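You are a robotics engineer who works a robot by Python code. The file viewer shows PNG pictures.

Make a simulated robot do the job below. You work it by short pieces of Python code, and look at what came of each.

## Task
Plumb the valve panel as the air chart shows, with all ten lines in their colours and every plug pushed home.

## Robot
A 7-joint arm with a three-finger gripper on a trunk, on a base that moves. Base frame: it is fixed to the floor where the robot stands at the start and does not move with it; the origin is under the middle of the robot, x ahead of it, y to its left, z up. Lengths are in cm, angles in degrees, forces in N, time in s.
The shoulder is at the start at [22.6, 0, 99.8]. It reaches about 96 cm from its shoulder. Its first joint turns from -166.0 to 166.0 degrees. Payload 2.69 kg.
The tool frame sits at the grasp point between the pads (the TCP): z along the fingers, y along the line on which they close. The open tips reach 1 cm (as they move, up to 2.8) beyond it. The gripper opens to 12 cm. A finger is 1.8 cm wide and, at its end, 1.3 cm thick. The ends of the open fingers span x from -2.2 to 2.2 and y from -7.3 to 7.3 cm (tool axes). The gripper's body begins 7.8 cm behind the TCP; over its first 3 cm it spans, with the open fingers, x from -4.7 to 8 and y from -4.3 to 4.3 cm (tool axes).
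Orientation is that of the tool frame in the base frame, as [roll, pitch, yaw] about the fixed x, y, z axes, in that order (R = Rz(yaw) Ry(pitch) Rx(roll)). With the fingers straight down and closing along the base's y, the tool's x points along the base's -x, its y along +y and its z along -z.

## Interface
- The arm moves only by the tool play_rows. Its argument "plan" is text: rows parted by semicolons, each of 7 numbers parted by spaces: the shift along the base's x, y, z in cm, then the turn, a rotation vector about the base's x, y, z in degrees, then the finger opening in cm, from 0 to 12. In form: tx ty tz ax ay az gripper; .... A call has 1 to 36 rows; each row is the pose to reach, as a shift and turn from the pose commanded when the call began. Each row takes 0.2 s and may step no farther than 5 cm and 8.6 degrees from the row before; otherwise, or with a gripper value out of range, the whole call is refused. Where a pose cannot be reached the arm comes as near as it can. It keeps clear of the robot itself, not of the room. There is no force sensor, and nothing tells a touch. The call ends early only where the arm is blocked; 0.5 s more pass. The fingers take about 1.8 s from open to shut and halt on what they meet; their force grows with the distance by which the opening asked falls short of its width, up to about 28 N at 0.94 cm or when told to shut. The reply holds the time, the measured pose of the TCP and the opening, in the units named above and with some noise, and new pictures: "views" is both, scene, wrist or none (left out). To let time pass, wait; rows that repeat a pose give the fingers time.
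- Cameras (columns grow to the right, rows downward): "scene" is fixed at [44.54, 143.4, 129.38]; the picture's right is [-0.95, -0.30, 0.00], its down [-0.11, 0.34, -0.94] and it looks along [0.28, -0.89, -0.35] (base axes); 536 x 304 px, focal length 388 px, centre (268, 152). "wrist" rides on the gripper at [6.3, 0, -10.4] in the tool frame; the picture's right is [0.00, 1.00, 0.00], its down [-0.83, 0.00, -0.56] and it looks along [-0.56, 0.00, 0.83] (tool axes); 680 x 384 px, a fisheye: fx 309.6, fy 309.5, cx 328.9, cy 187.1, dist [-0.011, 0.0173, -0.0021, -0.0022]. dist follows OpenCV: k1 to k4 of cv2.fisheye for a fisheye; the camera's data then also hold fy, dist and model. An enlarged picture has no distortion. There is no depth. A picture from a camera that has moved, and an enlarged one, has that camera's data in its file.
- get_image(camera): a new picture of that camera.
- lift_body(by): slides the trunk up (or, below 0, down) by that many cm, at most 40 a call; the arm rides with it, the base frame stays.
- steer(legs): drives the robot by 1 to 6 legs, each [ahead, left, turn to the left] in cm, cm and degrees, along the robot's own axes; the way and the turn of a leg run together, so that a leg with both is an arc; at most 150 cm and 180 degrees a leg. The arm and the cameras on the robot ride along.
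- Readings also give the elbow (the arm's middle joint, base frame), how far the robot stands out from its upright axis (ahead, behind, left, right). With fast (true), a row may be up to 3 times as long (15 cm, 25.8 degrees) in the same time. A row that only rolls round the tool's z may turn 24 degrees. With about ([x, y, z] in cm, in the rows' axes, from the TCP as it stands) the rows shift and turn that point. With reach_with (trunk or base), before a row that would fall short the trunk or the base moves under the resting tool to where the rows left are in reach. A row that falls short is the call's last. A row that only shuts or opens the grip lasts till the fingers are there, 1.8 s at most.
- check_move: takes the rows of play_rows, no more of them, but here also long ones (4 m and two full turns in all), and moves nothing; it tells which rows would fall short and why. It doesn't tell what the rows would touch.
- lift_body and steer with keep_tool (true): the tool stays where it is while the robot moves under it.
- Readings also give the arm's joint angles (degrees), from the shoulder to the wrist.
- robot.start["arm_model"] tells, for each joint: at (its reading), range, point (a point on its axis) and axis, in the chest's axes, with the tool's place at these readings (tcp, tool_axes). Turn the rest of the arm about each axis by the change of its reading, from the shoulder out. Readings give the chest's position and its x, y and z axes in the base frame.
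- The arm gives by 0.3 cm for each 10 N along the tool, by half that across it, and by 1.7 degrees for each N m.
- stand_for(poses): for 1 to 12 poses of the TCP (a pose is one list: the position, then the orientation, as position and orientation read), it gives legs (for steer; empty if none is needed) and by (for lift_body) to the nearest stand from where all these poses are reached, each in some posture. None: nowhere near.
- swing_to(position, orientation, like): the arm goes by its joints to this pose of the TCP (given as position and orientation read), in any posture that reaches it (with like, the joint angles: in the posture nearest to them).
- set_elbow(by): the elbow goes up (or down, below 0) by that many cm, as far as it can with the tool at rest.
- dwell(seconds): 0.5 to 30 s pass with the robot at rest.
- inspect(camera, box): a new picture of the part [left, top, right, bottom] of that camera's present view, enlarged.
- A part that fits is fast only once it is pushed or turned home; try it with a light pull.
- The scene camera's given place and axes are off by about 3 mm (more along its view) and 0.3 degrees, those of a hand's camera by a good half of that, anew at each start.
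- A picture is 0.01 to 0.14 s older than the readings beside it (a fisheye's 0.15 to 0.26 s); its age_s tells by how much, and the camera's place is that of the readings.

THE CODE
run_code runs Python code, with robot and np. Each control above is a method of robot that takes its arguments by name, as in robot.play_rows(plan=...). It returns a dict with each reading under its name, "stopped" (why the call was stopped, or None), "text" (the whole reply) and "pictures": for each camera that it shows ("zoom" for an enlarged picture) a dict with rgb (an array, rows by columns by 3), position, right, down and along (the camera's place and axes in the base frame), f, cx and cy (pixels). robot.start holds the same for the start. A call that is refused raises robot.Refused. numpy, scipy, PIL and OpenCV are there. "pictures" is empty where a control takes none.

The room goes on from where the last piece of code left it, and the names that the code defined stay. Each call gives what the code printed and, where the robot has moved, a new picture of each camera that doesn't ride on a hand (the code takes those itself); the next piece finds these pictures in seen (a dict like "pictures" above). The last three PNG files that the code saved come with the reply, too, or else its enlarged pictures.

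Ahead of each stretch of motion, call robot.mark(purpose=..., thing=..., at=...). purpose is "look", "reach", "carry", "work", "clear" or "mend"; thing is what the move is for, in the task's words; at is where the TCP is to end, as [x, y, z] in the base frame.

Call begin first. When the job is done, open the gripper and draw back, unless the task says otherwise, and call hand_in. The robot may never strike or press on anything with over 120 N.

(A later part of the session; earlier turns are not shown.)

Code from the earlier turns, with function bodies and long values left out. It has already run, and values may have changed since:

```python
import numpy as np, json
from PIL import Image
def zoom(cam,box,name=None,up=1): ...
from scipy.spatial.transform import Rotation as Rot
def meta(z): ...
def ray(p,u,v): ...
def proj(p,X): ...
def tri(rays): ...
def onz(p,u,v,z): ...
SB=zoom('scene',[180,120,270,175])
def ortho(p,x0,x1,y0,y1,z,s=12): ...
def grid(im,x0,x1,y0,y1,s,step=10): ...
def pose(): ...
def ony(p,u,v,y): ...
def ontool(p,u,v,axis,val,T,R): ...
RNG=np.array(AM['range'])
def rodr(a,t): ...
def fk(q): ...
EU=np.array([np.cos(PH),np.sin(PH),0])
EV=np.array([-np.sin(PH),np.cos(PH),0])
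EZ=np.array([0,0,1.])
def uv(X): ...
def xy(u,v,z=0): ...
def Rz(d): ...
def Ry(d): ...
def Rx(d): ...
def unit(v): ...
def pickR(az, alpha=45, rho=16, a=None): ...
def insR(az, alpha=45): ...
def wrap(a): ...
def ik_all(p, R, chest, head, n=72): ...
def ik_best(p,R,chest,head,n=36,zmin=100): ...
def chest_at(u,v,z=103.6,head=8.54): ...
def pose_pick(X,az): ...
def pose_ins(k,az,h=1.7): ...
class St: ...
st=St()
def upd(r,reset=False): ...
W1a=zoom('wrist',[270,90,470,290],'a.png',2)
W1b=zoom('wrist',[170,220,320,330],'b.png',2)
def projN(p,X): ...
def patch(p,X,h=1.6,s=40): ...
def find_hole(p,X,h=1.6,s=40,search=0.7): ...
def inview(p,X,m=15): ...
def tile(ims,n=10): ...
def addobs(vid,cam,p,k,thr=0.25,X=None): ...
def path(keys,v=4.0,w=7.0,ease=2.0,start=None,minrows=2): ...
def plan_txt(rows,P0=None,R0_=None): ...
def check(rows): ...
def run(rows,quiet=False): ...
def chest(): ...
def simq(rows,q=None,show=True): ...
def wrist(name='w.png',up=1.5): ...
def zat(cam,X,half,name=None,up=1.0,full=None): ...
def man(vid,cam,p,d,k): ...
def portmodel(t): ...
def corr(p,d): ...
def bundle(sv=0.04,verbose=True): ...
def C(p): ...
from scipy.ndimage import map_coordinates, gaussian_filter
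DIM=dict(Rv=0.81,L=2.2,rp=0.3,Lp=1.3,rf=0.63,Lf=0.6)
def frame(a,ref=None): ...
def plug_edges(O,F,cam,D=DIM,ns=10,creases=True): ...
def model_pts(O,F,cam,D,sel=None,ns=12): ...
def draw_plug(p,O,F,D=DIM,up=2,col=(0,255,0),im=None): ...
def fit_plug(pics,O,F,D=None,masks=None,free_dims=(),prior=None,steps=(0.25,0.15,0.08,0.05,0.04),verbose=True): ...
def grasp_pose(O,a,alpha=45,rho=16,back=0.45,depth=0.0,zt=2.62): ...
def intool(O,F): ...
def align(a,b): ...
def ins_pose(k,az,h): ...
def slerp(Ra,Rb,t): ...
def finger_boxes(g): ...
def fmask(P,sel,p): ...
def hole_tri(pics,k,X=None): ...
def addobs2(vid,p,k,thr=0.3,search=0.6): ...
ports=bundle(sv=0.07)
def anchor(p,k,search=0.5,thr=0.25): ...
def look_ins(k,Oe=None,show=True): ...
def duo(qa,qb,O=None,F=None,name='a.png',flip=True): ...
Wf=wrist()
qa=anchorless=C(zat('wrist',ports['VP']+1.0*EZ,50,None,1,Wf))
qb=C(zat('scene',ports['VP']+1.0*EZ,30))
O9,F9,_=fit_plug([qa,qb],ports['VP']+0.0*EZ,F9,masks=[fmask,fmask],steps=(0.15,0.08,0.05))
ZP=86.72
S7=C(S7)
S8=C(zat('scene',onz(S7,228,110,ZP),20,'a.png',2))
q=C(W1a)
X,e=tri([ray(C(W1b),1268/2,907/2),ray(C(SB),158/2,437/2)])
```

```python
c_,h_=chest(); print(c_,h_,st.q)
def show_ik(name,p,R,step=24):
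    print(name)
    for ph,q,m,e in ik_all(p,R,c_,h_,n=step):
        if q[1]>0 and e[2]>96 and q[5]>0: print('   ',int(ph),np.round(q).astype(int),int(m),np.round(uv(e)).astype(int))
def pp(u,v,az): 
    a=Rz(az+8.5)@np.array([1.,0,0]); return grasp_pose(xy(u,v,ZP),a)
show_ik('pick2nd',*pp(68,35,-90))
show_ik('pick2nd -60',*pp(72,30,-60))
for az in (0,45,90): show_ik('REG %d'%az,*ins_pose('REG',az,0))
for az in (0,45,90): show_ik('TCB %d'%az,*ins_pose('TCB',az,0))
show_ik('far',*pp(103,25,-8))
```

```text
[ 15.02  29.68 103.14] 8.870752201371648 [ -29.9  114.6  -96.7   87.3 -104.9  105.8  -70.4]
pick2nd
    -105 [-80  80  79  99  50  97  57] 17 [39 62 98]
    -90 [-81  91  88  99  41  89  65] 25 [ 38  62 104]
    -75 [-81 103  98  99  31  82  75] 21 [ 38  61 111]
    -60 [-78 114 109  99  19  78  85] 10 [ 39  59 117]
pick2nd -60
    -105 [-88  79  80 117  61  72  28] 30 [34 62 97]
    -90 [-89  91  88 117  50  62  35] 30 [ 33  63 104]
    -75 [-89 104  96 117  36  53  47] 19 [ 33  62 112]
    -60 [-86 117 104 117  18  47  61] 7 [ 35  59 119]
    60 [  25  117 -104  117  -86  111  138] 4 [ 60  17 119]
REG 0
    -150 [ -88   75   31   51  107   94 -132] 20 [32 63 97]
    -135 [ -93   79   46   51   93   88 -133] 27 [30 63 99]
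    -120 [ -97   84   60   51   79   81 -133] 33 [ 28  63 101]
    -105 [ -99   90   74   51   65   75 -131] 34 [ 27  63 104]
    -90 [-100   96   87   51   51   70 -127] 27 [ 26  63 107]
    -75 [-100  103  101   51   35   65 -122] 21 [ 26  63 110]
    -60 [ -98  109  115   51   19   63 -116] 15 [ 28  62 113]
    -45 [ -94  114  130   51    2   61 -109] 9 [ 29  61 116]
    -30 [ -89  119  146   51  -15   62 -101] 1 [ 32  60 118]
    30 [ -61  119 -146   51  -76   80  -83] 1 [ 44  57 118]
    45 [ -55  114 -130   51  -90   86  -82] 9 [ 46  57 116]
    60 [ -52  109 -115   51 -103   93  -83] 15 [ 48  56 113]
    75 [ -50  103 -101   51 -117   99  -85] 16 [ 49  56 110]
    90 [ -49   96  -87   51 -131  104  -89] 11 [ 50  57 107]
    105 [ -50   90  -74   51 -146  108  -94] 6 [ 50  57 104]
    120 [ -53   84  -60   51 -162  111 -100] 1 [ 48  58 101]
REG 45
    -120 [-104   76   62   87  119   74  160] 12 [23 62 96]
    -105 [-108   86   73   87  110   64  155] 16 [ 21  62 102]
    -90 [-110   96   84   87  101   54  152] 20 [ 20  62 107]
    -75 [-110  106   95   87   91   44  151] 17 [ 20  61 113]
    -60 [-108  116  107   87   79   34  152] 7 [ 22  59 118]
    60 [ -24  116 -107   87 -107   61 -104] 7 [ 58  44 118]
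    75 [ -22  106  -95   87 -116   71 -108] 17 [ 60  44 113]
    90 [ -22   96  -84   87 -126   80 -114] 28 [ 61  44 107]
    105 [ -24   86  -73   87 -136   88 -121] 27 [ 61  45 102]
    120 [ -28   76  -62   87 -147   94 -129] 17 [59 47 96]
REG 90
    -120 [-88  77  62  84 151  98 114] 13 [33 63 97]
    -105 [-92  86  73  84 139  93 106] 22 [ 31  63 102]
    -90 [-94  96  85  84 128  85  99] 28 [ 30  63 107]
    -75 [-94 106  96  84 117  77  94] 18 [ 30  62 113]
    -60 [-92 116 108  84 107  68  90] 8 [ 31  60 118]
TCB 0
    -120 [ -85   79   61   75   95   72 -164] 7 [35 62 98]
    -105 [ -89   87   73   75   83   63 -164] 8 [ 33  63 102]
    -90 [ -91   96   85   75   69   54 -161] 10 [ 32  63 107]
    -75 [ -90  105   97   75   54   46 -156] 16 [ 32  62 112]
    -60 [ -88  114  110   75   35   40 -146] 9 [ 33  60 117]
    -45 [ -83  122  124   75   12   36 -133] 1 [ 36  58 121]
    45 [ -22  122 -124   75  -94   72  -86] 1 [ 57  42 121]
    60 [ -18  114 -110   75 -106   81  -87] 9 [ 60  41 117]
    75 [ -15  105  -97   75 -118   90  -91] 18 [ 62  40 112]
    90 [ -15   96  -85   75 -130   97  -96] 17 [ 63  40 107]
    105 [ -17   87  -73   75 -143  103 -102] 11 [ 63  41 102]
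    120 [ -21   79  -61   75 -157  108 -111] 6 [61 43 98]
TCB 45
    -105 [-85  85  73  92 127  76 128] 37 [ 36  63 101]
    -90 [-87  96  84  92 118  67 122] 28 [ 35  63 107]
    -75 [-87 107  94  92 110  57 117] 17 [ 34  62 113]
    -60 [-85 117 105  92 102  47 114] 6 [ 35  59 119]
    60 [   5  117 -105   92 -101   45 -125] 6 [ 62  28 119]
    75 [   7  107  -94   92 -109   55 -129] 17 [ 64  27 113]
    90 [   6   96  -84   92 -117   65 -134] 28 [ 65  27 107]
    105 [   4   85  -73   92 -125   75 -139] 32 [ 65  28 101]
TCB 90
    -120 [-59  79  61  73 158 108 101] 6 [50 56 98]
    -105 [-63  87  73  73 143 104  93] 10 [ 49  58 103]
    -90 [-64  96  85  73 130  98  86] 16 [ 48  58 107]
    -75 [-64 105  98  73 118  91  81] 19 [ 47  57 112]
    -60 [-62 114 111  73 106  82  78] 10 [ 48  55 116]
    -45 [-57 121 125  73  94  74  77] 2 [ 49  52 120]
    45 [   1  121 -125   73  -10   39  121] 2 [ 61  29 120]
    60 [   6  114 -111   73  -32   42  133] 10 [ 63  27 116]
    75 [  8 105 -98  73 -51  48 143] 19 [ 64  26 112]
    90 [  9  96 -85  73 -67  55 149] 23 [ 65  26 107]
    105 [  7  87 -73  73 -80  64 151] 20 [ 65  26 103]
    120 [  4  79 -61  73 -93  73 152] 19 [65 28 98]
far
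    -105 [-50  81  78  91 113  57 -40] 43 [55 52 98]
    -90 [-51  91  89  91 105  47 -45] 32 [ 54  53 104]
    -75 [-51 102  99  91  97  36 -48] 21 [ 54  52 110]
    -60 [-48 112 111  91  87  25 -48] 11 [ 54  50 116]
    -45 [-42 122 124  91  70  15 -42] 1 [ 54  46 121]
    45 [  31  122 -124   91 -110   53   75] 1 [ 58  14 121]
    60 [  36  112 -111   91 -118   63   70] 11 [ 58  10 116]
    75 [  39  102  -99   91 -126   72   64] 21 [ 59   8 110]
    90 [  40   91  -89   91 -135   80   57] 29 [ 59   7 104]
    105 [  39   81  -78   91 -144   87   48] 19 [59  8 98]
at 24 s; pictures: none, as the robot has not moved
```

```python
def show_left(name,p,R):
    out=[(ph,q,m,e) for ph,q,m,e in ik_all(p,R,c_,h_,n=24) if q[1]>0 and e[2]>98 and q[5]>0 and ph<0]
    if not out: print(name,'none'); return
    ph,q,m,e=max(out,key=lambda t:t[2]); print(name,[int(o[0]) for o in out],np.round(q).astype(int),int(m),np.round(uv(e)).astype(int))
for n,(X,az) in {'blkF':((56,35.8),180),'bluD':((66,27),225),'blkL':((78,15.5),-10),'bluL':((87,12),-70),'bluF':((99,40),0),'blkFar':((102,32),0),'bluFF':((111,26),0),'yel':((93,55),70),'blk10':((102,53),105)}.items():
    u=uv(np.r_[X,0]); show_left(n,*pp(u[0],u[1],az-8.5))
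for k_ in ['V1A','V1B','V4A','V4B','VR','SIL','BPA','BPB','SGA','SGB','REG']:
    for az in (60,90): show_left(k_+' %d'%az,*ins_pose(k_,az,0))
Tg,Rg=pp(68.1,34.9,-92); Tp=Tg+14*EZ
def jsim(qa,qb):
    Rb=Rz(h_); P=[];E=[]
    for t in np.linspace(0,1,21):
        p,R,ps,_=fk(qa+(qb-qa)*t); P.append(c_+Rb@p); E.append(c_+Rb@ps[3])
    P=np.array(P);E=np.array(E); d=unit(P[-1]-P[0]); dev=np.linalg.norm(np.cross(P-P[0],d),axis=1)
    print('dev',dev.max().round(1),'min z',P[:,2].min().round(1),'elbow min z',E[:,2].min().round(1),'mid tool',np.round(uv(P[10])),'mid elbow',np.round(uv(E[10])))
for ph,q,m,e in ik_all(Tp,Rg,c_,h_,n=24):
    if q[1]>0 and q[5]>0: print(ph,np.round(q),np.round(uv(e))); jsim(st.q,q)
```

```text
blkF [-60] [-38 114 108 102  44 109 127] 5 [ 57  45 117]
bluD [-90, -75, -60, -45] [-34 111 112  82  25  98 101] 13 [ 59  44 115]
blkL [-90, -75, -60] [-46  91  87 132 127  64 -84] 14 [ 57  51 104]
bluL [-105, -90, -75, -60, -45] [-30  82  77  78  65  69  29] 41 [62 42 99]
bluF [-105, -90, -75, -60, -45] [-49  81  78  89 112  56 -39] 42 [55 52 98]
blkFar [-105, -90, -75, -60, -45] [-38  81  78  85 117  57 -46] 42 [59 47 99]
bluFF [-105, -90, -75, -60, -45, -30] [-19  84  76  58 114  53 -38] 39 [ 64  36 100]
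yel [-105, -90, -75, -60, -45] [ -42   91   89   87  136   92 -112] 23 [ 58  49 104]
blk10 none
V1A 60 [-105, -90, -75, -60] [-107   96   81  117  122   79  106] 28 [ 22  62 107]
V1A 90 [-105, -90, -75, -60] [-92 108  91 107 117  93  74] 16 [ 31  62 114]
V1B 60 [-105, -90, -75, -60] [-113   83   72  123  126   88  115] 23 [ 18  61 100]
V1B 90 [-105, -90, -75, -60] [-101  108   89  116  116   92   74] 15 [ 26  61 115]
V4A 60 [-105, -90, -75, -60] [-101   95   78  132  122   93   91] 15 [ 25  63 107]
V4A 90 [-75, -60] [-86 109  88 120 112 105  59] 10 [ 35  61 115]
V4B 60 [-105, -90, -75, -60] [-107   82   70  139  126  103  100] 7 [22 62 99]
V4B 90 [-75, -60] [-95 109  85 129 111 105  58] 10 [ 30  61 115]
VR 60 [-105, -90, -75, -60] [-102   95   76  140  120   98   85] 6 [ 25  63 107]
VR 90 [-75, -60] [-86 109  85 128 108 109  52] 5 [ 35  61 115]
SIL 60 [-75, -60] [-86 109  77 146 108 103  59] 0 [ 35  61 116]
SIL 90 [-60] [-70 122  90 131  90 106  32] 1 [ 43  55 122]
BPA 60 [-90, -75, -60] [-75 109  86 123 115  94  71] 15 [ 41  59 115]
BPA 90 [-75, -60] [-58 120 101 106  98 101  47] 4 [ 49  52 120]
BPB 60 [-105, -90, -75, -60] [-67 108  90 111 117  92  74] 15 [ 46  57 114]
BPB 90 [-75, -60] [-50 117 105  92  99 100  53] 6 [ 53  50 119]
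SGA 60 [-105, -90, -75, -60] [-87  87  73  81 129  76 127] 34 [ 34  63 102]
SGA 90 [-120, -105, -90, -75, -60, -45] [-74  96  86  67 129  88  97] 27 [ 42  61 107]
SGB 60 [-120, -105, -90, -75, -60, -45] [-77  88  73  68 130  73 129] 33 [ 41  62 103]
SGB 90 [-120, -105, -90, -75, -60, -45, -30] [-61  96  87  48 130  83 102] 27 [ 50  57 107]
REG 60 [-105, -90, -75, -60] [-105   86   73   90  123   72  135] 37 [ 23  63 101]
REG 90 [-105, -90, -75, -60] [-94  96  85  84 128  85  99] 28 [ 30  63 107]
-120.0 [-70.  82.  57.  93.  46. 112.  42.] [ 44.  60. 100.]
dev 51.7 min z 99.4 elbow min z 99.8 mid tool [ 23.  53. 132.] mid elbow [ 51.  55. 112.]
-105.0 [-75.  91.  68.  93.  38. 105.  51.] [ 41.  61. 105.]
dev 56.3 min z 99.4 elbow min z 105.3 mid tool [ 21.  50. 136.] mid elbow [ 49.  55. 115.]
-90.0 [-79. 102.  78.  93.  30.  99.  60.] [ 39.  61. 111.]
dev 60.4 min z 99.4 elbow min z 111.1 mid tool [ 19.  47. 140.] mid elbow [ 48.  55. 118.]
-75.0 [-80. 112.  87.  93.  20.  94.  70.] [ 38.  59. 117.]
dev 63.9 min z 99.4 elbow min z 117.0 mid tool [ 18.  43. 143.] mid elbow [ 47.  53. 121.]
-60.0 [-79. 123.  98.  93.  10.  91.  80.] [ 38.  56. 122.]
dev 66.7 min z 99.4 elbow min z 117.8 mid tool [ 17.  39. 146.] mid elbow [ 46.  52. 124.]
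at 24 s; pictures: none, as the robot has not moved
```

```python
def pick_uv(X,az): u=uv(np.r_[X,0]); return pp(u[0],u[1],az-8.5)
tests={'blkF':pick_uv((55,35.5),180),'bluD':pick_uv((65,26),225),'blkL':pick_uv((78,15.5),-10),'bluL':pick_uv((86,11),-70),'bluF':pick_uv((99,40),0),'bluFF':pick_uv((111,26),0),'yel':pick_uv((92,55),70),'blk10':pp(108.8,39,98),
'2:-90':pp(68,35,-90),'2:-120':pp(64,30,-120),'2:-60':pp(75,25,-60),'2:-90b':pp(68,18,-90)}
for k_ in ['V1B','V4B','SIL','BPA','SGB']:
    for az in (0,45,80): tests['%s%d'%(k_,az)]=ins_pose(k_,az,0)
def marg(p,R,c,side):
    o=[m for ph,q,m,e in ik_all(p,R,c,8.5,n=24) if q[1]>0 and e[2]>99 and q[5]>0 and ph*side>0]
    return '-' if not o else int(min(max(o),30))
for side in (1,-1):
    print('side',side); print(' '*7,' '.join('%6s'%k for k in tests))
    for u,v in ([(7,28),(0,45),(10,45),(0,60),(10,60),(10,75)] if side>0 else [(7,28),(0,15),(7,15),(14,15),(7,5),(14,5)]):
        c=chest_at(u,v,103.2); print('%3d %3d'%(u,v),' '.join('%6s'%marg(p,R,c,side) for p,R in tests.values()))
```

```text
side 1
          blkF   bluD   blkL   bluL   bluF  bluFF    yel  blk10  2:-90 2:-120  2:-60 2:-90b   V1B0  V1B45  V1B80   V4B0  V4B45  V4B80   SIL0  SIL45  SIL80   BPA0  BPA45  BPA80   SGB0  SGB45  SGB80
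  7  28     13      3     14     13     29     30     30      -      -      -      6      1      5     23     22      3      6     12      0      -     10     15     18     15     27     30     13
  0  45      0      -     30     28     30      -     30      -      1      2      8      7     10      9      1      4      1     15      -      1     28     20      -     30     24     26     20
 10  45      7      4     28     19     30     30     30      -      2      1      5      6      1      -      4      -      -      0      -      -     12      3      6     30     17     30      6
  0  60      -      -     30      -     30      -     27      -      6      4     19     11      1      0     17      -      2     22      2     22     29     20     16     30     23     18     27
 10  60      2      3     30     28     30      -     30      -      6      1     16      8      -      -      0      -      -      6      -     10     28      3     15     30     15     26     16
 10  75      -      -     30      -     30      -     19      -      7      6     23     18      -      -      9      -      5     24      1     30     21     16     30     26     16     14     28
side -1
          blkF   bluD   blkL   bluL   bluF  bluFF    yel  blk10  2:-90 2:-120  2:-60 2:-90b   V1B0  V1B45  V1B80   V4B0  V4B45  V4B80   SIL0  SIL45  SIL80   BPA0  BPA45  BPA80   SGB0  SGB45  SGB80
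  7  28      6     14     14     30     30     30     22      -     26     20     30     30     18     23     18      6      6     12      0      -      1     21     18      6     30     27     27
  0  15      2      6     23     30     30      -     29      -     16      8     30     28     30     28     28     17     30     19      2     15     12      -     28     17      -      -      -
  7  15      2     11     10     30     30     30     28      -     17     12     30     30     30     25     28     19     25     20      1      5     12      1     28     16      -      -      -
 14  15      6     11      -     30     30     30     27     22     19     10     30     29     30     19     28     26     20     19      6      -      3      3     18     15      -      2     29
  7   5      -      6     13     30     30     30     30      -     10      6     30     21      -      6     30     30     28     28     14     18     15     13     30     18      -      -      -
 14   5      2      9      1     30     30     30     30     27     11      6     30     20     21      2     30     30     22     28     15     11     14     16     30     17      -      -      -
at 24 s; pictures: none, as the robot has not moved
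```

```python
from scipy.optimize import minimize
Tg,Rg=pp(68.1,34.9,-92); Tp=Tg+12*EZ
sols=[(ph,q) for ph,q,m,e in ik_all(Tp,Rg,c_,h_,n=24) if q[1]>0 and q[5]>0 and ph==-90]; qC=sols[0][1]; print(qC)
qA=st.q.copy(); Rb=Rz(h_)
def seg(qa,qb,n=11):
    P=[];E=[];Wr=[]
    for t in np.linspace(0,1,n):
        p,R,ps,_=fk(qa+(qb-qa)*t); P.append(c_+Rb@p); E.append(c_+Rb@ps[3]); Wr.append(c_+Rb@ps[5])
    return np.array(P),np.array(E),np.array(Wr)
def cost(qB,det=False):
    tot=0; info=[]
    for qa,qb in ((qA,qB),(qB,qC)):
        P,E,Wr=seg(qa,qb); d=unit(P[-1]-P[0]); dev=np.linalg.norm(np.cross(P-P[0],d),axis=1).max()
        L=np.linalg.norm(np.diff(P,axis=0),axis=1).sum(); Eu=E@EU; Pu=P@EU; Wu=Wr@EU
        pen=max(0,dev-13)**2+np.sum(np.clip(np.minimum(99-E[:,2],Eu-43),0,None)**2)+np.sum(np.clip(np.r_[P[0,2],np.full(len(P)-2,105.),P[-1,2]]-P[:,2],0,None)**2)+np.sum(np.clip(108-Wr[:,2],0,None)**2)
        pen+=np.sum(np.clip(40-Wu,0,None)**2)+np.sum(np.clip(45-Pu,0,None)**2)+np.sum(np.clip(Pu-85,0,None)**2)
        tot+=L+0.15*np.abs(qb-qa).max()+pen; info.append((round(dev,1),round(L,1),round(pen,1)))
        if det: print(np.round(np.hstack([[uv(x) for x in P],[uv(x) for x in Wr],[uv(x) for x in E]])).astype(int))
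    tot+=np.sum(np.clip(RNG[:,0]+8-qB,0,None)**2+np.clip(qB-RNG[:,1]+8,0,None)**2)
    if det: print(info)
    return tot
best=None
for q_ in ([-55,65,0,60,-30,0,0],[-50,80,0,40,-30,20,0],[-50,60,0,80,-100,20,0]):
    s=minimize(cost,q_,method='Powell',options=dict(maxfev=700,xtol=0.5))
    print(np.round(s.x),s.fun)
    if best is None or s.fun<best.fun: best=s
qB=best.x; cost(qB,True)
```

```text
[-78.909 100.112  78.95   94.126  31.268  97.293  60.877]
[  2.  91.   5.  38. -28. 108. -20.] 172.81963812424252
[ -1. 114.  -4.  10. -23. 107. -15.] 176.24511075884462
[  7.  78.  21.  79. -54. 107. -28.] 178.87324372275987
[[ 60  80  99  44  81 116  56  47 118]
 [ 59  80 102  47  80 122  57  45 117]
 [ 59  79 105  52  78 128  59  44 116]
 [ 59  79 109  58  74 132  60  42 115]
 [ 59  77 114  64  69 136  61  40 114]
 [ 61  74 120  71  63 138  62  38 114]
 [ 63  69 126  77  56 139  63  36 112]
 [ 67  63 131  83  48 138  64  33 111]
 [ 70  54 136  88  39 136  65  31 110]
 [ 74  44 138  92  31 132  65  28 109]
 [ 78  33 139  95  23 127  65  26 107]]
[[ 78  33 139  95  23 127  65  26 107]
 [ 73  33 142  93  29 130  65  30 108]
 [ 69  31 143  91  33 133  64  35 108]
 [ 67  28 142  88  36 134  63  39 109]
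 [ 67  25 139  86  39 135  61  44 109]
 [ 68  24 135  84  41 134  59  48 109]
 [ 69  23 130  82  43 133  56  51 109]
 [ 71  25 123  81  45 130  52  54 110]
 [ 72  28 116  79  48 126  48  57 110]
 [ 71  33 108  77  51 122  44  60 110]
 [ 69  38 101  74  54 117  39  61 110]]
[(np.float64(14.0), np.float64(72.0), np.float64(12.1)), (np.float64(13.6), np.float64(60.5), np.float64(0.4))]
at 24 s; pictures: none, as the robot has not moved
```

```python
def swing_q(q):
    c,h=chest(); p,R,_,_=fk(q); Rb=Rz(h); P=c+Rb@p; RR=Rb@R
    r=robot.swing_to(position=[float(x) for x in P],orientation=[float(x) for x in Rot.from_matrix(RR).as_euler('xyz',degrees=True)],like=[float(x) for x in q])
    st.CP,st.CR=P,RR; upd(r); return r
robot.mark(purpose='reach',thing='second plug of the red line',at=[float(x) for x in Tg])
r=swing_q(qB); 
if np.abs(st.q-qB).max()<25: r=swing_q(qC)
Wf=wrist(); 
S9=zat('scene',st.T-6*st.R[:,2],60,'b.png',2)
```

```text
t 27.8 pos [ 71.97  44.51 138.67] err [ 0.082  0.033 -0.138] rot err [-0.265 -0.045 -0.007] gap 2.8 
  q [ 22.5 103.3 -67.4  37.8  38.1 109.8 -44.9] elbow [59.45, 26.26, 113.02] stopped None
at 28 s; pictures: scene, w.png, b.png
```

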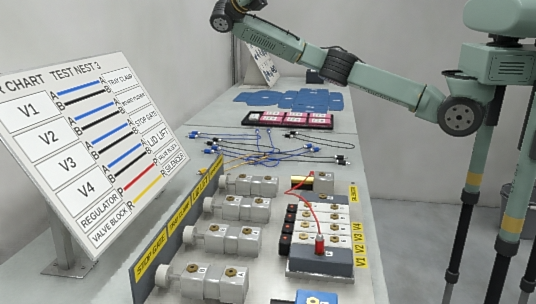

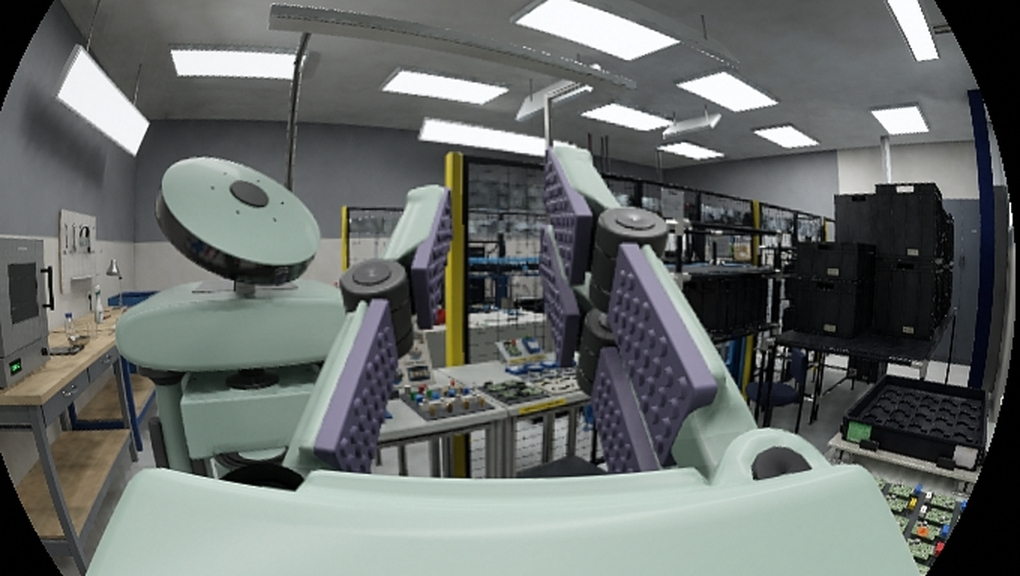

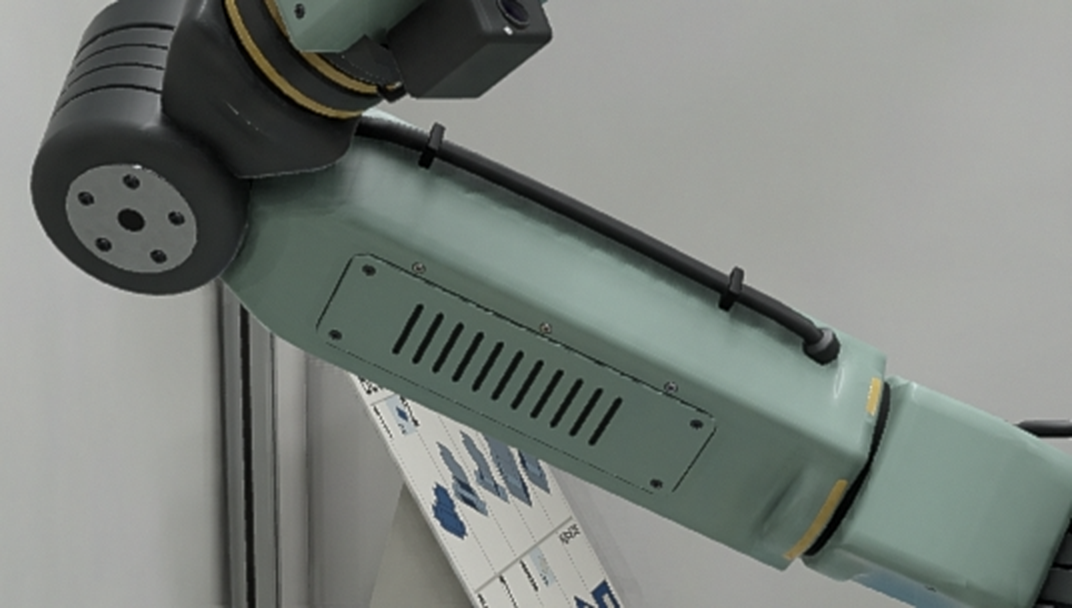

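```python
c_,h_=chest(); Rb=Rz(h_); print(c_)
for ph,q,m,e in ik_all(Tp,Rg,c_,h_,n=24):
    if q[1]>0 and q[5]>0:
        P,E,Wr=seg(st.q,q); d=unit(P[-1]-P[0]); dev=np.linalg.norm(np.cross(P-P[0],d),axis=1).max()
        print(ph,np.round(q),'dev',round(dev,1),'min tool z',P[:,2].min().round(1),'elbow',E[:,2].min().round(1))
        if ph==-90: print(np.round(np.hstack([[uv(x) for x in P],[uv(x) for x in Wr],[uv(x) for x in E]])).astype(int))
```

```text
[ 14.96  29.51 103.33]
-120.0 [-71.  80.  58.  94.  48. 111.  44.] dev 13.2 min tool z 101.1 elbow 98.7
-105.0 [-76.  89.  69.  94.  40. 104.  52.] dev 16.7 min tool z 101.1 elbow 104.2
-90.0 [-79. 100.  79.  94.  31.  97.  61.] dev 20.7 min tool z 101.1 elbow 110.2
[[ 78  33 139  95  23 127  63  17 113]
 [ 71  37 144  92  35 133  64  23 113]
 [ 65  37 148  86  43 139  64  28 114]
 [ 60  34 150  79  47 144  63  33 114]
 [ 59  29 149  74  47 147  62  38 114]
 [ 61  25 146  71  46 148  60  43 114]
 [ 64  23 140  71  44 147  57  48 114]
 [ 68  23 132  72  43 143  54  52 113]
 [ 71  26 122  75  45 136  50  56 112]
 [ 72  32 112  76  49 127  45  59 111]
 [ 69  38 101  74  54 117  39  61 110]]
-75.0 [-80. 111.  89.  94.  22.  92.  71.] dev 25.0 min tool z 101.1 elbow 112.9
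-60.0 [-79. 122. 100.  94.  12.  89.  81.] dev 29.8 min tool z 101.1 elbow 112.9
at 28 s; pictures: none, as the robot has not moved
```

```python
qC=[q for ph,q,m,e in ik_all(Tp,Rg,c_,h_,n=24) if q[1]>0 and q[5]>0 and ph==-105][0]
r=swing_q(qC)
Wf=wrist(); 
S9=zat('scene',st.T-6*st.R[:,2],50,'b.png',2)
Wa=zat('wrist',xy(68.1,35.5,ZP),40,'a.png',1,Wf)
```

```text
t 32.2 pos [ 62.36  47.77 101.08] err [-0.152  0.119 -0.036] rot err [ 0.065 -0.111  0.114] gap 2.8 
  q [-77.   92.5  71.8  94.   37.6 101.9  54.4] elbow [30.82, 66.66, 105.82] stopped None
at 32 s; pictures: scene, w.png, b.png, a.png
```

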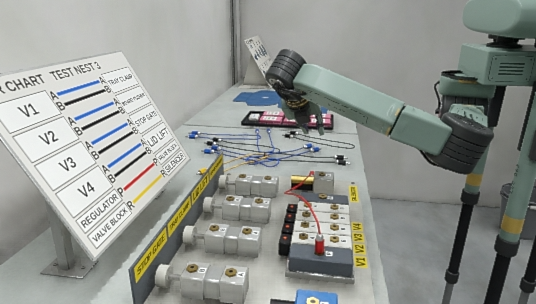

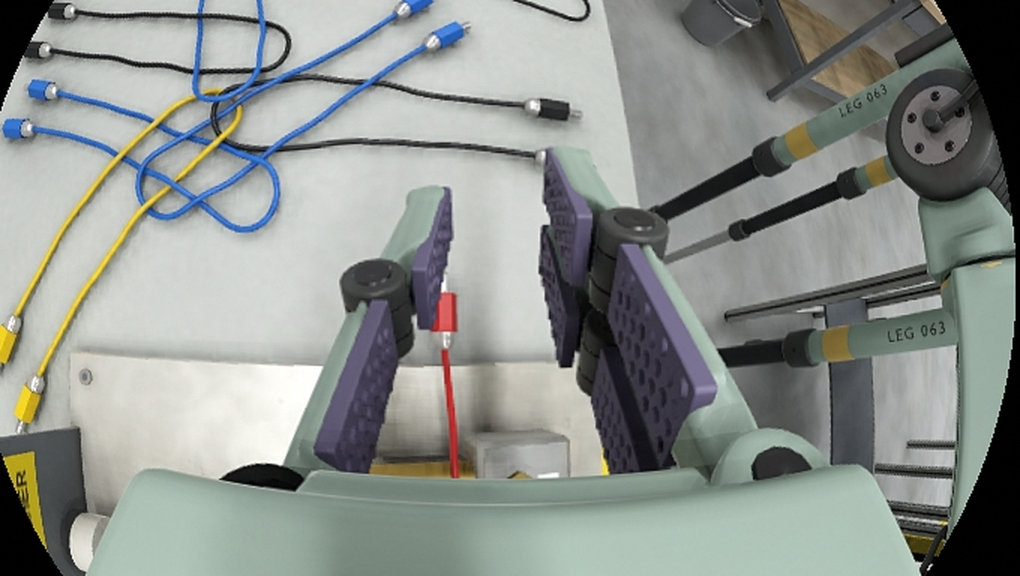

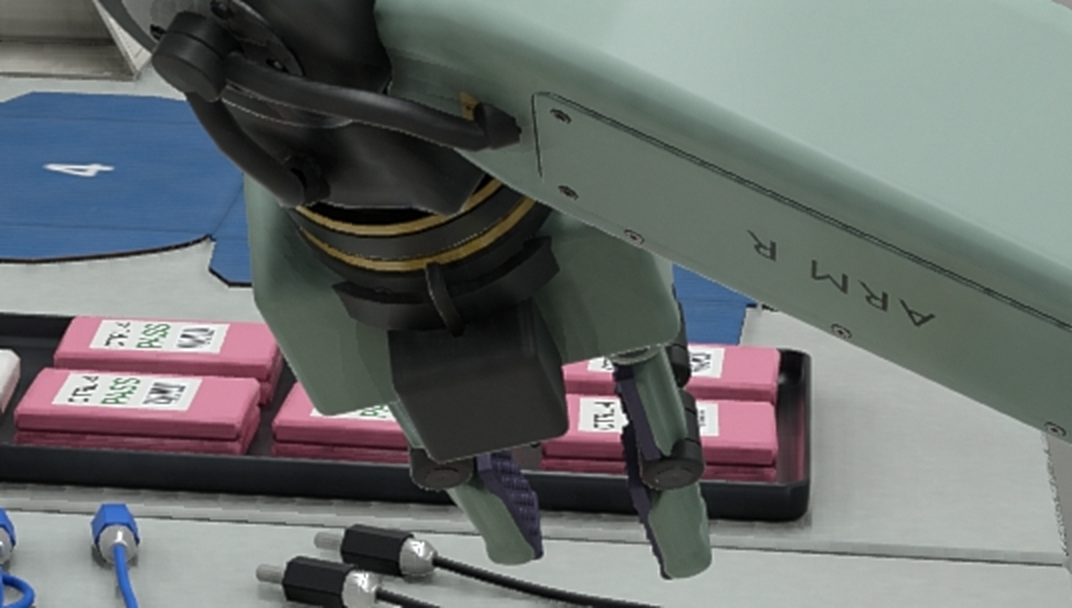

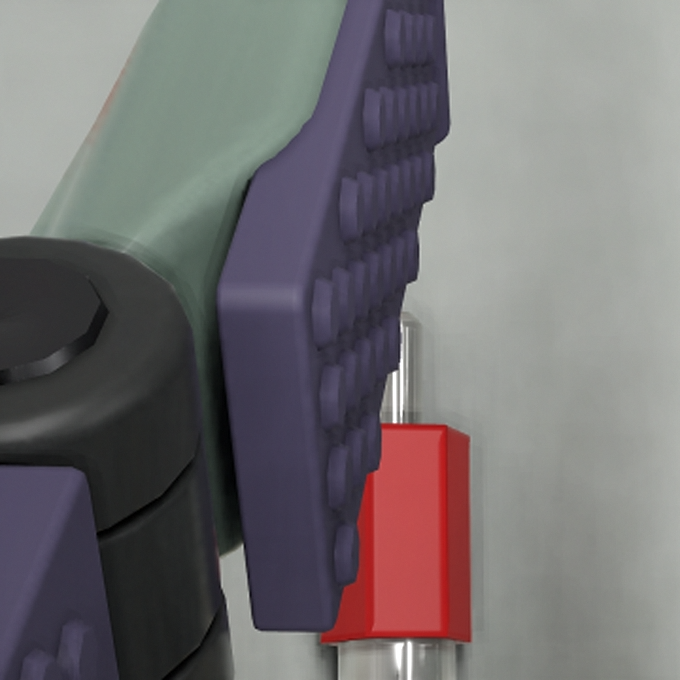

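```python
q=C(S9)
for n,(u,v) in {'box a':(425,457),'box b':(570,433),'box c':(392,378),'box d':(540,350)}.items(): print(n,ontool(q,u/2,v/2,0,-4.8,st.T,st.R))
for n,(u,v) in {'body a':(322,415),'body b':(678,340)}.items(): print(n,ontool(q,u/2,v/2,0,-2.6,st.T,st.R))
def boxpts(lo,hi,d=0.5):
    g=[np.linspace(l,h,max(2,int((h-l)/d)+1)) for l,h in zip(lo,hi)]
    P=np.stack(np.meshgrid(*g,indexing='ij'),-1); m=np.zeros(P.shape[:3],bool); m[[0,-1]]=1; m[:,[0,-1]]=1; m[:,:,[0,-1]]=1
    return P[m]
def hand_parts(g):
    h=g/2; parts={}
    F_=[];K=[]
    for x0,x1,s in ((-0.9,0.9,-1),(0.4,2.2,1),(-2.2,-0.4,1)):
        y0,y1=sorted((s*h,s*(h+1.25))); F_.append(boxpts((x0,y0,-2.2),(x1,y1,2.7),0.3))
        y0,y1=sorted((s*(h+0.3),s*(h+2.0))); K.append(boxpts((x0-.15,y0,-3.9),(x1+.15,y1,-2.1)))
        y0,y1=sorted((s*(h+0.5),s*max(h+2.2,3.8))); K.append(boxpts((x0,y0,-7.7),(x1,y1,-3.9),0.7))
    parts['finger']=np.vstack(F_); parts['knuckle']=np.vstack(K)
    parts['body']=np.vstack([boxpts((-2.6,-4.3,-13),(2.6,4.3,-7.7),0.8),boxpts((-3.3,-3.3,-19),(3.3,3.3,-13),1)])
    parts['box']=boxpts((-4.9,-1.8,-11.6),(-2.6,1.8,-7.9),0.6)
    parts['cam']=boxpts((5.3,-1.3,-12.1),(8.2,1.3,-9.2),0.6)
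    parts['wrist']=boxpts((-4.5,-4.5,-28),(4.5,4.5,-19),1.5)
    return parts
DONE={'VP':'red'}
def obstacles():
    O={'bench':((54,-40,80),(125,110,86.0)),'panel':((55.5,40.3,86),(91.5,98,86.95)),'silencer':((62.2,44.4,86),(67.3,49.2,91.03)),'brass':((67.2,45.6,86),(72.8,48.1,90.3)),
       'block':((59.2,56.8,86),(69.8,81.7,91.03)),'solenoids':((69.7,61.5,86),(72,77,90.6)),'wall':((90.7,44.6,86),(91.3,94,95)),'reg':((60,89,86),(72,94,91.03))}
    for n in ('BP','LL','TC','SG'):
        v=uv(ports[n+'A'])[1]; O[n]=((75.3,v-2.1,86),(85.6,v+2.1,91.03)); O[n+'rod']=((85.6,v-1.8,86),(90,v+1.8,90.8))
    for k in ports:
        p=uv(ports[k]); O['nut'+k]=(p-[0.85,0.95,0.4],p+[0.85,0.95,0])
        if k in DONE: O['plug'+k]=(p-[0.8,0.8,0],p+[0.8,0.8,3.3])
    return {k:(np.array(a,float),np.array(b,float)) for k,(a,b) in O.items()}
MUV=np.stack([EU,EV,EZ],1)
def clear(P,R,g,thr=1.0,skip=(),show=True):
    out={}
    for n,Q in hand_parts(g).items():
        X=(Q@R.T+P)@MUV
        for k,(lo,hi) in obstacles().items():
            if k in skip: continue
            d=np.maximum(lo-X,X-hi); dist=np.where((d>0).any(1),np.linalg.norm(np.clip(d,0,None),axis=1),d.max(1)).min()
            if dist<thr: out[n+'/'+k]=round(float(dist),2)
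        # chart: leaning board
        s=(X[:,0]-98.5)*0.5+(X[:,2]-93.2)*0.866; nn=-(X[:,0]-98.5)*0.866+(X[:,2]-93.2)*0.5
        d=np.stack([np.maximum(-s,s-34),np.maximum(47.7-X[:,1],X[:,1]-95),np.maximum(nn,-nn-3)],1); dist=np.linalg.norm(np.clip(d,0,None),axis=1).min()
        if dist<thr+1.5: out[n+'/chart']=round(float(dist),2)
    if show: print('clearance',out)
    return out
def flat_prior(z=ZP,sz=0.1,st_=0.03):
    return lambda O,F: np.array([(O[2]-z)/sz,F[2,2]/st_,F[2,0]/0.1])
qa=C(Wa); O=onz(qa,400,440,ZP); Orear=onz(qa,396,640,ZP)
O,F,_=fit_plug([qa,C(S8)],O,frame(O-Orear),masks=[fmask,None],prior=flat_prior(sz=0.2,st_=0.1)); print(uv(O),uv(F[:,2]))
Image.fromarray(draw_plug(qa,O,F,up=1)).save('a.png')
a_=unit([F[0,2],F[1,2],0]); Tg,Rg=grasp_pose(np.r_[O[:2],ZP],a_); print(Tg); clear(Tg,Rg,2.2)
for al in (47,49): 
    t_,r_=grasp_pose(np.r_[O[:2],ZP],a_,alpha=al); clear(t_,r_,2.2)
```

```text
box a [-4.8   -1.665 -9.818]
box b [-4.8    1.503 -9.527]
box c [ -4.8    -1.476 -13.268]
box d [ -4.8     1.682 -13.094]
body a [-2.6   -4.102 -8.861]
body b [-2.6    3.976 -8.748]
fit O [61.572 46.09  86.531] axis [ 0.124 -0.99  -0.074] q [(18, 88, 0.001), (12, 88, 0.003)] {}
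[67.733 36.436 86.531] [-0.024 -0.997 -0.074]
[61.883 49.119 89.113]
clearance {'finger/bench': 0.02, 'finger/panel': 0.23, 'knuckle/silencer': 0.35, 'box/silencer': 0.67, 'box/brass': 0.45}
clearance {'finger/bench': 0.02, 'finger/panel': 0.28, 'knuckle/silencer': 0.58, 'box/brass': 0.71}
clearance {'finger/bench': 0.01, 'finger/panel': 0.34, 'knuckle/silencer': 0.83}
at 32 s; pictures: a.png
```

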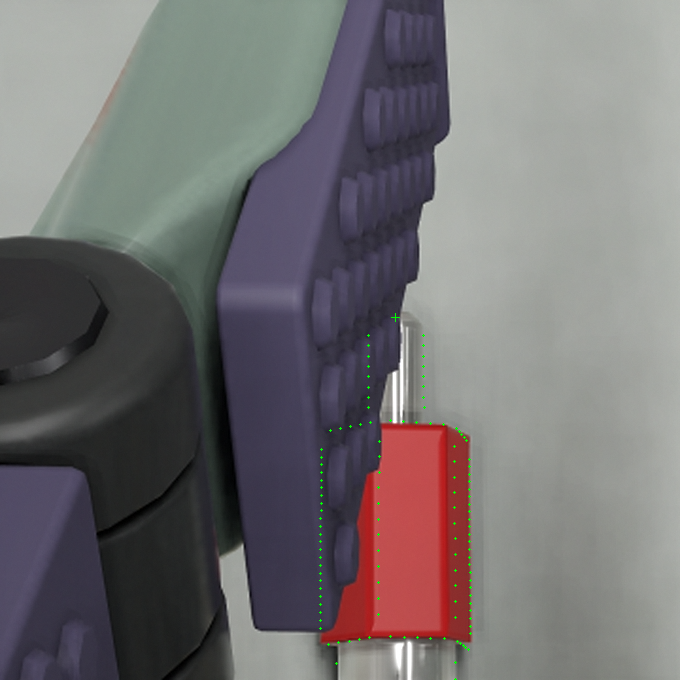

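```python
RAYT=unit([-7.2,0,13.2])
def bias(n=1):
    return np.mean([l[1]-l[4] for l in st.log[-n:]],0)
def pre_of(Tg,Rg,d): return Tg-d*(Rg@RAYT)
def fit_flat(O,a,name='a.png',z=ZP,sz=0.05,st_=0.03,half=50,steps=(0.4,0.25,0.15,0.08,0.05),scene=False):
    Wf=wrist(None); qa=C(zat('wrist',O-0.9*a,half,None,1,Wf)); pics=[qa]
    if scene: pics.append(C(zat('scene',O-0.9*a,25)))
    O2,F2,_=fit_plug(pics,O,frame(a),masks=[fmask,fmask],prior=flat_prior(z,sz,st_),steps=steps)
    print('uv',uv(O2),'az',np.degrees(np.arctan2(*uv(F2[:,2])[1::-1])).round(1),'moved',O2-O)
    im=draw_plug(qa,O2,F2,up=1)
    if scene: im=np.hstack([im,np.vstack([draw_plug(pics[1],O2,F2,up=2)[:,196:876],np.zeros((72,680,3),np.uint8)])])
    Image.fromarray(im).save(name)
    st.lastq=qa
    return O2,F2
Tg,Rg=grasp_pose(np.r_[O[:2],ZP],a_,alpha=46.5)
rows=path([(pre_of(Tg,Rg,2.5)-bias(),Rg,2.2)],v=2.5); check(rows); run(rows)
O,F=fit_flat(np.r_[O[:2],ZP],a_)
```

```text
6 rows: every row is in reach
t 33.9 pos [62.68 49.7  91.5 ] err [ 0.048  0.044 -0.001] rot err [-0.326 -0.185 -0.171] gap 2.32 
  q [-78.8  84.9  79.2  95.1  47.5  99.7  61.4] elbow [29.75, 66.83, 101.03] stopped None
fit O [61.951 45.769 86.726] axis [ 0.157 -0.987  0.023] q [(58, 88, 0.007)] {}
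uv [68.061 36.061 86.726] az -89.5 moved [ 0.38  -0.322  0.006]
at 34 s; pictures: scene, a.png
```

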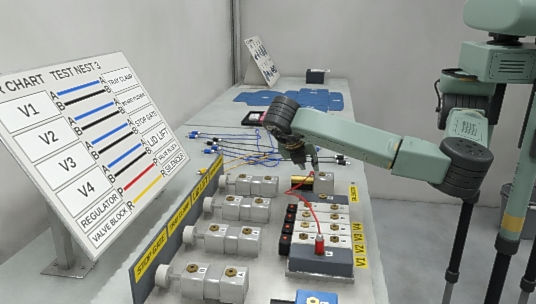

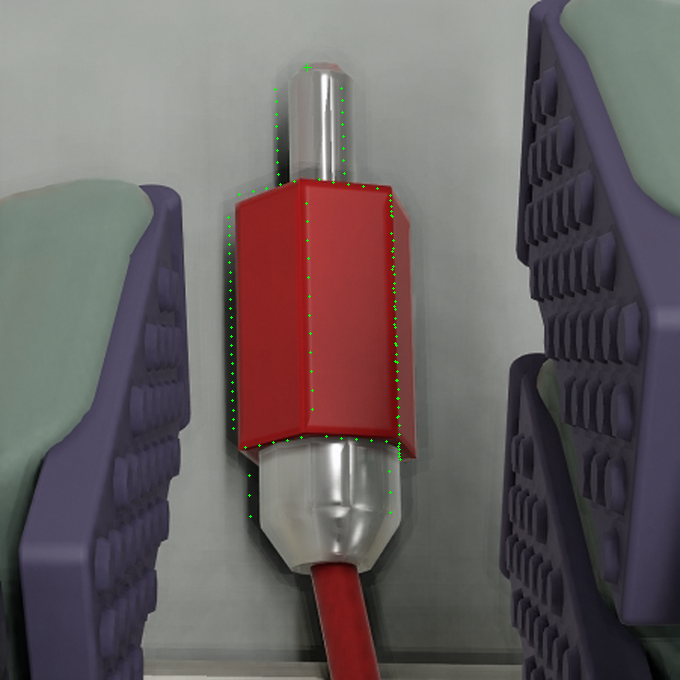

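```python
def grads(p,sig=1.3):
    g=np.sqrt(gaussian_filter(p['rgb'].astype(np.float32),(sig,sig,0))+15)*20
    return np.gradient(g,axis=1),np.gradient(g,axis=0)
def coarse(p,O,F,mask=None,rng=0.6,axis=None,angs=(0,),rolls=(0,),cap=6.0,plane_n=None,G=None):
    gx,gy=grads(p) if G is None else G; H,Wd=gx.shape[:2]
    ppc=p['f']/((O-p['position'])@p['along']); m=int(rng*ppc)+1
    gx=np.pad(gx,((m,m),(m,m),(0,0))); gy=np.pad(gy,((m,m),(m,m),(0,0))); best=None
    Cn=O-1.1*F[:,2]; axis=unit(Cn-p['position']) if axis is None else axis
    for an in angs:
      for ro in rolls:
        F2=rodr(axis,np.radians(an))@F@Rz(ro); O2=Cn+1.1*F2[:,2]
        P,T,sel=model_pts(O2,F2,p,DIM); U=projN(p,P); t=projN(p,P+0.01*T)-U; t/=np.linalg.norm(t,axis=1)[:,None]+1e-9
        w=np.array([s[3] for s in sel])*(mask(P,sel,p) if mask else 1); S=np.zeros((2*m+1,2*m+1),np.float32)
        for u,tt,ww in zip(U,t,w):
            x,y=int(round(u[0])),int(round(u[1]))
            if ww<=0 or not(0<=x<Wd and 0<=y<H): continue
            r=np.linalg.norm(gx[y:y+2*m+1,x:x+2*m+1]*(-tt[1])+gy[y:y+2*m+1,x:x+2*m+1]*tt[0],axis=2)
            S+=ww*r/(r+cap)
        S/=w.sum()+1e-6; S=gaussian_filter(S,0.8); i,j=np.unravel_index(S.argmax(),S.shape)
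        if best is None or S[i,j]>best[0]: best=(S[i,j],O2,F2,np.array([j-m,i-m]),an,ro)
    sc,O2,F2,sh,an,ro=best; Cn2=O2-1.1*F2[:,2]; o,d=ray(p,*(projN(p,Cn2)+sh)); n=p['along'] if plane_n is None else plane_n
    Y=o+d*((Cn2-o)@n)/(d@n)
    return O2+Y-Cn2,F2,float(sc),(an,ro)
def fit_flat(O,a,name='a.png',z=ZP,sz=0.05,st_=0.03,half=50,rng=0.8,angs=np.arange(-9,10,1.5),scene=False,F=None):
    Wf=wrist(None); qa=C(zat('wrist',O-0.9*a,half,None,1,Wf)); pics=[qa]
    if scene: pics.append(C(zat('scene',O-0.9*a,25)))
    O1,F1,sc,an=coarse(qa,O,frame(a) if F is None else F,fmask,rng,EZ,angs,plane_n=EZ)
    O2,F2,_=fit_plug(pics,O1,F1,masks=[fmask,fmask],prior=flat_prior(z,sz,st_),steps=(0.05,0.04,0.03))
    print('score',round(sc,2),an,'uv',uv(O2),'az',np.degrees(np.arctan2(*uv(F2[:,2])[1::-1])).round(1),'moved',O2-O)
    im=draw_plug(qa,O2,F2,up=1)
    if scene: im=np.hstack([im,np.vstack([draw_plug(pics[1],O2,F2,up=2)[:,196:876],np.zeros((72,680,3),np.uint8)])])
    if name: Image.fromarray(im).save(name)
    st.lastq=qa
    return O2,F2
O,F=fit_flat(O,unit([F[0,2],F[1,2],0]))
Ofree,Ffree,_=fit_plug([st.lastq],O,F,masks=[fmask],steps=(0.04,0.03,0.03))
```

```text
fit O [61.848 45.762 86.712] axis [ 0.142 -0.99  -0.007] q [(62, 88, 0.004)] {}
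score 0.64 (np.float64(0.0), 0) uv [67.958 36.07  86.712] az -90.4 moved [-0.103 -0.007 -0.014]
fit O [61.838 45.745 86.673] axis [ 0.14  -0.99  -0.009] q [(59, 88, 0.002)] {}
at 34 s; pictures: a.png
```

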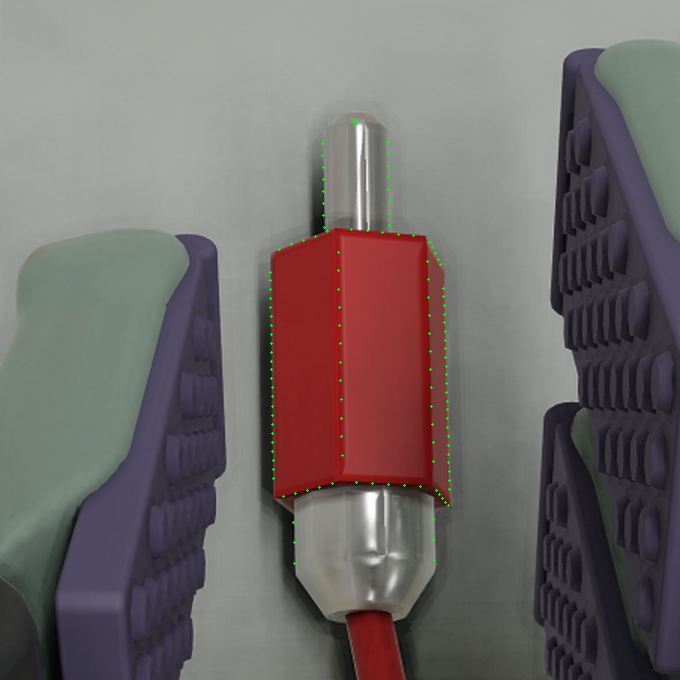

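```python
BN=Rot.from_matrix(np.array([[0,1,0],[-0.8305,0,-0.557],[-0.557,0,0.8305]]).T).as_matrix(); CN=np.array([6.33,0,-10.47])
def wrist(name='w.png',up=1.5):
    p=robot.get_image(camera='wrist')['pictures']['wrist']
    if name: Image.fromarray(p['rgb']).resize((int(680*up),int(384*up)),Image.LANCZOS).save(name)
    B=Rot.from_matrix(np.stack([p['right'],p['down'],p['along']],1)).as_matrix()
    st.R=B@BN.T; st.T=p['position']-st.R@CN
    return p
def grab(O,F,alpha=45,rho=16,back=0.4,press=0.04,z=None,flat=True):
    wrist(None)
    a=unit([F[0,2],F[1,2],0]) if flat else F[:,2]
    Tg,Rg=grasp_pose(np.r_[O[:2],ZP if flat else O[2]],a,alpha=alpha,rho=rho,back=back); Tg[2]-=press
    clear(Tg,Rg,2.2,thr=0.5,skip=('bench',))
    P=Tg-(st.T-st.CP); print('to',Tg,'bias',st.T-st.CP)
    d=np.linalg.norm(P-st.CP)
    rows=path([(pre_of(P,Rg,min(0.7,d/2)),Rg,st.g,1.3),(P,Rg,st.g,0.45)],ease=1.2)
    run(rows+[(P,Rg,0.0)])
    st.o,st.f=Rg.T@(np.r_[O[:2],ZP if flat else O[2]]-Tg),Rg.T@frame(a)
    # the hex rolls until two flats lie on the pads
    at=st.f[:,2]; e2=unit(np.array([0,1.,0])-at*at[1]); st.f=np.stack([np.cross(e2,at),e2,at],1)
def inhand(name='a.png',scene=True,k=None,rng=0.35):
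    Wf=wrist(None); O=st.T+st.R@st.o; F=st.R@st.f
    qa=C(zat('wrist',O+0.1*F[:,2],58,None,1,Wf))
    if k: qa=anchor(qa,k)
    O,F,sc,an=coarse(qa,O,F,fmask,rng,None,np.arange(-4.5,5,1.5),rolls=(-6,0,6)); print('wrist score',round(sc,2),an)
    O,F,_=fit_plug([qa],O,F,masks=[fmask],steps=(0.05,0.04,0.03),prior=lambda O2,F2,O0=O.copy(),F0=F.copy():np.r_[(O2-O0)/0.15,(F2[:,2]-F0[:,2])/0.04])
    intool(O,F); qb=C(zat('scene',O,30))
    if scene:
        # slide along the wrist camera's ray and tip in the pad plane to meet the scene picture
        d=unit(O-qa['position']); gx,gy=grads(qb); best=None; Cn=O-1.1*F[:,2]
        for an in np.arange(-6,6.1,1.5):
            F2=rodr(st.R[:,1],np.radians(an))@F; O2=Cn+1.1*F2[:,2]
            P,T,sel=model_pts(O2,F2,qb,DIM); w=np.array([s[3] for s in sel])*fmask(P,sel,qb)
            U=projN(qb,P); t=projN(qb,P+0.01*T)-U; t/=np.linalg.norm(t,axis=1)[:,None]+1e-9
            for s in np.arange(-0.6,0.61,0.03):
                V=np.round(projN(qb,P+s*d)).astype(int); x=np.clip(V[:,0],0,gx.shape[1]-1); y=np.clip(V[:,1],0,gx.shape[0]-1)
                r=np.linalg.norm(gx[y,x]*(-t[:,1:2])+gy[y,x]*t[:,0:1],axis=1); sc=(w*r/(r+6)).sum()/(w.sum()+3)-0.001*abs(an)
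                if best is None or sc>best[0]: best=(sc,O2+s*d,F2,s,an,w.sum())
        print('scene score',round(best[0],2),'slide',round(best[3],2),'tip',best[4],'weight',round(best[5],1))
        O,F,_=fit_plug([qa,qb],best[1],best[2],masks=[fmask,fmask],steps=(0.07,0.05,0.04)); 
    st.o,st.f=intool(O,F); st.qa,st.qb=qa,qb
    if name: duo(qa,qb,O,F,name,flip=k is not None)
    if k: print('tip-hole',uv(O+1.3*F[:,2]-ports[k]),'tilt',np.degrees(uv(F[:,2])[:2]))
    return O,F
grab(O,F,alpha=46.5)
robot.mark(purpose='carry',thing='second red plug to regulator port P',at=[float(x) for x in ports['REG']+3*EZ])
run(path([(st.CP+5*EZ,st.CR,0)],v=2.0))
O,F=inhand(scene=False)
```

```text
clearance {'finger/panel': 0.48}
to [62.117 48.781 89.102] bias [-0.035 -0.069 -0.068]
t 35.9 pos [62.14 48.77 89.18] err [-0.012 -0.08   0.01 ] rot err [-0.109 -0.183 -0.201] gap 1.46 
  q [-80.5  82.8  80.9  98.1  49.6  97.1  60.7] elbow [28.7, 66.91, 99.91] stopped None
t 37.2 pos [62.04 48.95 94.11] err [-0.112  0.1   -0.06 ] rot err [-0.081 -0.252 -0.235] gap 1.46 
  q [-79.6  86.4  76.6  97.2  45.3  99.5  57.8] elbow [29.46, 66.75, 102.35] stopped None
wrist score 0.66 (np.float64(3.0), 0)
fit O [61.705 45.819 91.979] axis [ 0.101 -0.995  0.022] q [(53, 72, 0.002)] {}
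in tool: front [0.498 0.141 3.776] alpha 46.9 skew 2.6 roll 28.2
in tool: front [0.498 0.141 3.776] alpha 46.9 skew 2.6 roll 28.2
at 37 s; pictures: scene, a.png
```

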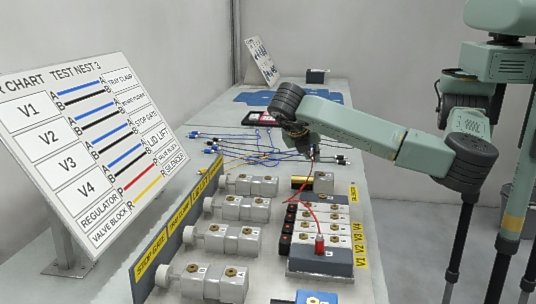

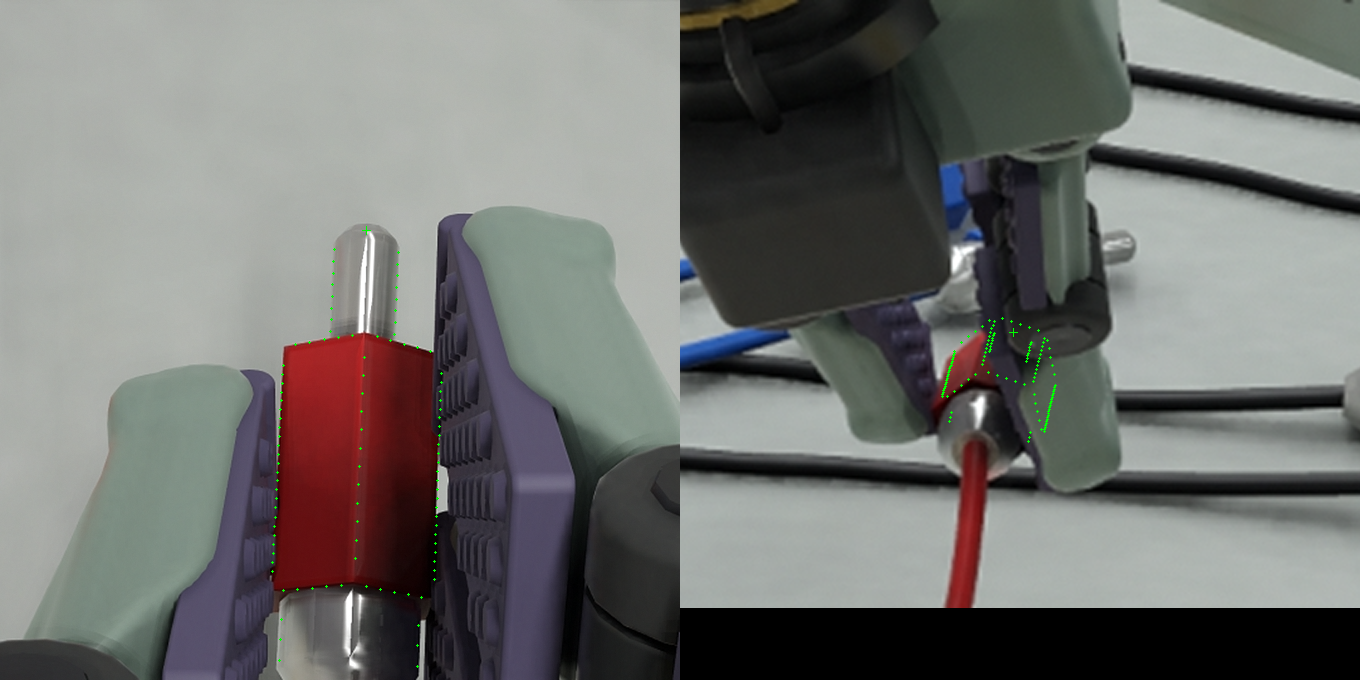

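```python
for az in (90,105,120):
    P,R=ins_pose('REG',az,0); clear(P,R,1.45,thr=2.5); show_left('REG %d'%az,P,R)
def tipkey(u,v,z,R,g=0,speed=None):
    k=(xy(u,v,z)-R@st.o,R,g)
    return k if speed is None else k+(speed,)
Th,Rh=ins_pose('REG',110,2.3); Th=Th-(st.T-st.CP)*0
Rm=insR(8.5+70)
rows=path([tipkey(62,52,108,slerp(st.CR,Rm,0.45)),tipkey(47,76,110,Rm),tipkey(51,91,104,slerp(Rm,Rh,0.6)),tipkey(63,91.6,97.5,Rh),(Th,Rh,0,1.8)],v=3.6,w=6.5,ease=2.5)
check(rows); simq(rows);
```

```text
clearance {'finger/reg': -0.25, 'finger/nutREG': 0.38, 'cam/plugVP': 1.21}
REG 90 [-105, -90, -75, -60] [-94  95  85  85 131  85  98] 28 [ 30  63 107]
clearance {'finger/reg': -0.24, 'finger/nutREG': 0.45, 'cam/plugVP': 2.25}
REG 105 [-105, -90, -75, -60, -45] [-86  95  86  75 133  95  89] 19 [ 35  63 107]
clearance {'finger/reg': -0.23, 'finger/nutREG': 0.47}
REG 120 [-120, -105, -90, -75, -60, -45, -30] [-75 103 100  60 120  96  78] 18 [ 41  60 111]
30 rows: would fall short: row 7, 8, 9, 10, 11, 12, 13, 14, 15, 16, 17, 18, 19, 20, 21, 22, 23, 24, 25, 26, 27, 28, 29, 30 (row 7: the arm would meet the robot's body; short by 0.9 cm and 2.0 degrees; another posture of the arm reaches the last pose; with reach_with the robot looks for a place from which the rows are in reach)
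0 [-79.  88.  76.  97.  45. 100.  58.] 0.0 [ 29.  67. 103.]
6 [-87. 114.  67.  91.  50. 114.  76.] 0.0 [ 25.  64. 120.]
12 [-111.  108.   51.  113.   81.  114.   98.] 0.0 [ 10.  62. 117.]
18 [-116.   89.   50.  112.  121.  107.  126.] 0.0 [  7.  62. 105.]
24 [-90.  91.  68.  80. 143. 108. 101.] 0.0 [ 23.  67. 105.]
29 [-80.  87.  72.  70. 148. 105.  95.] 0.0 [ 29.  67. 103.]
at 37 s; pictures: scene
```

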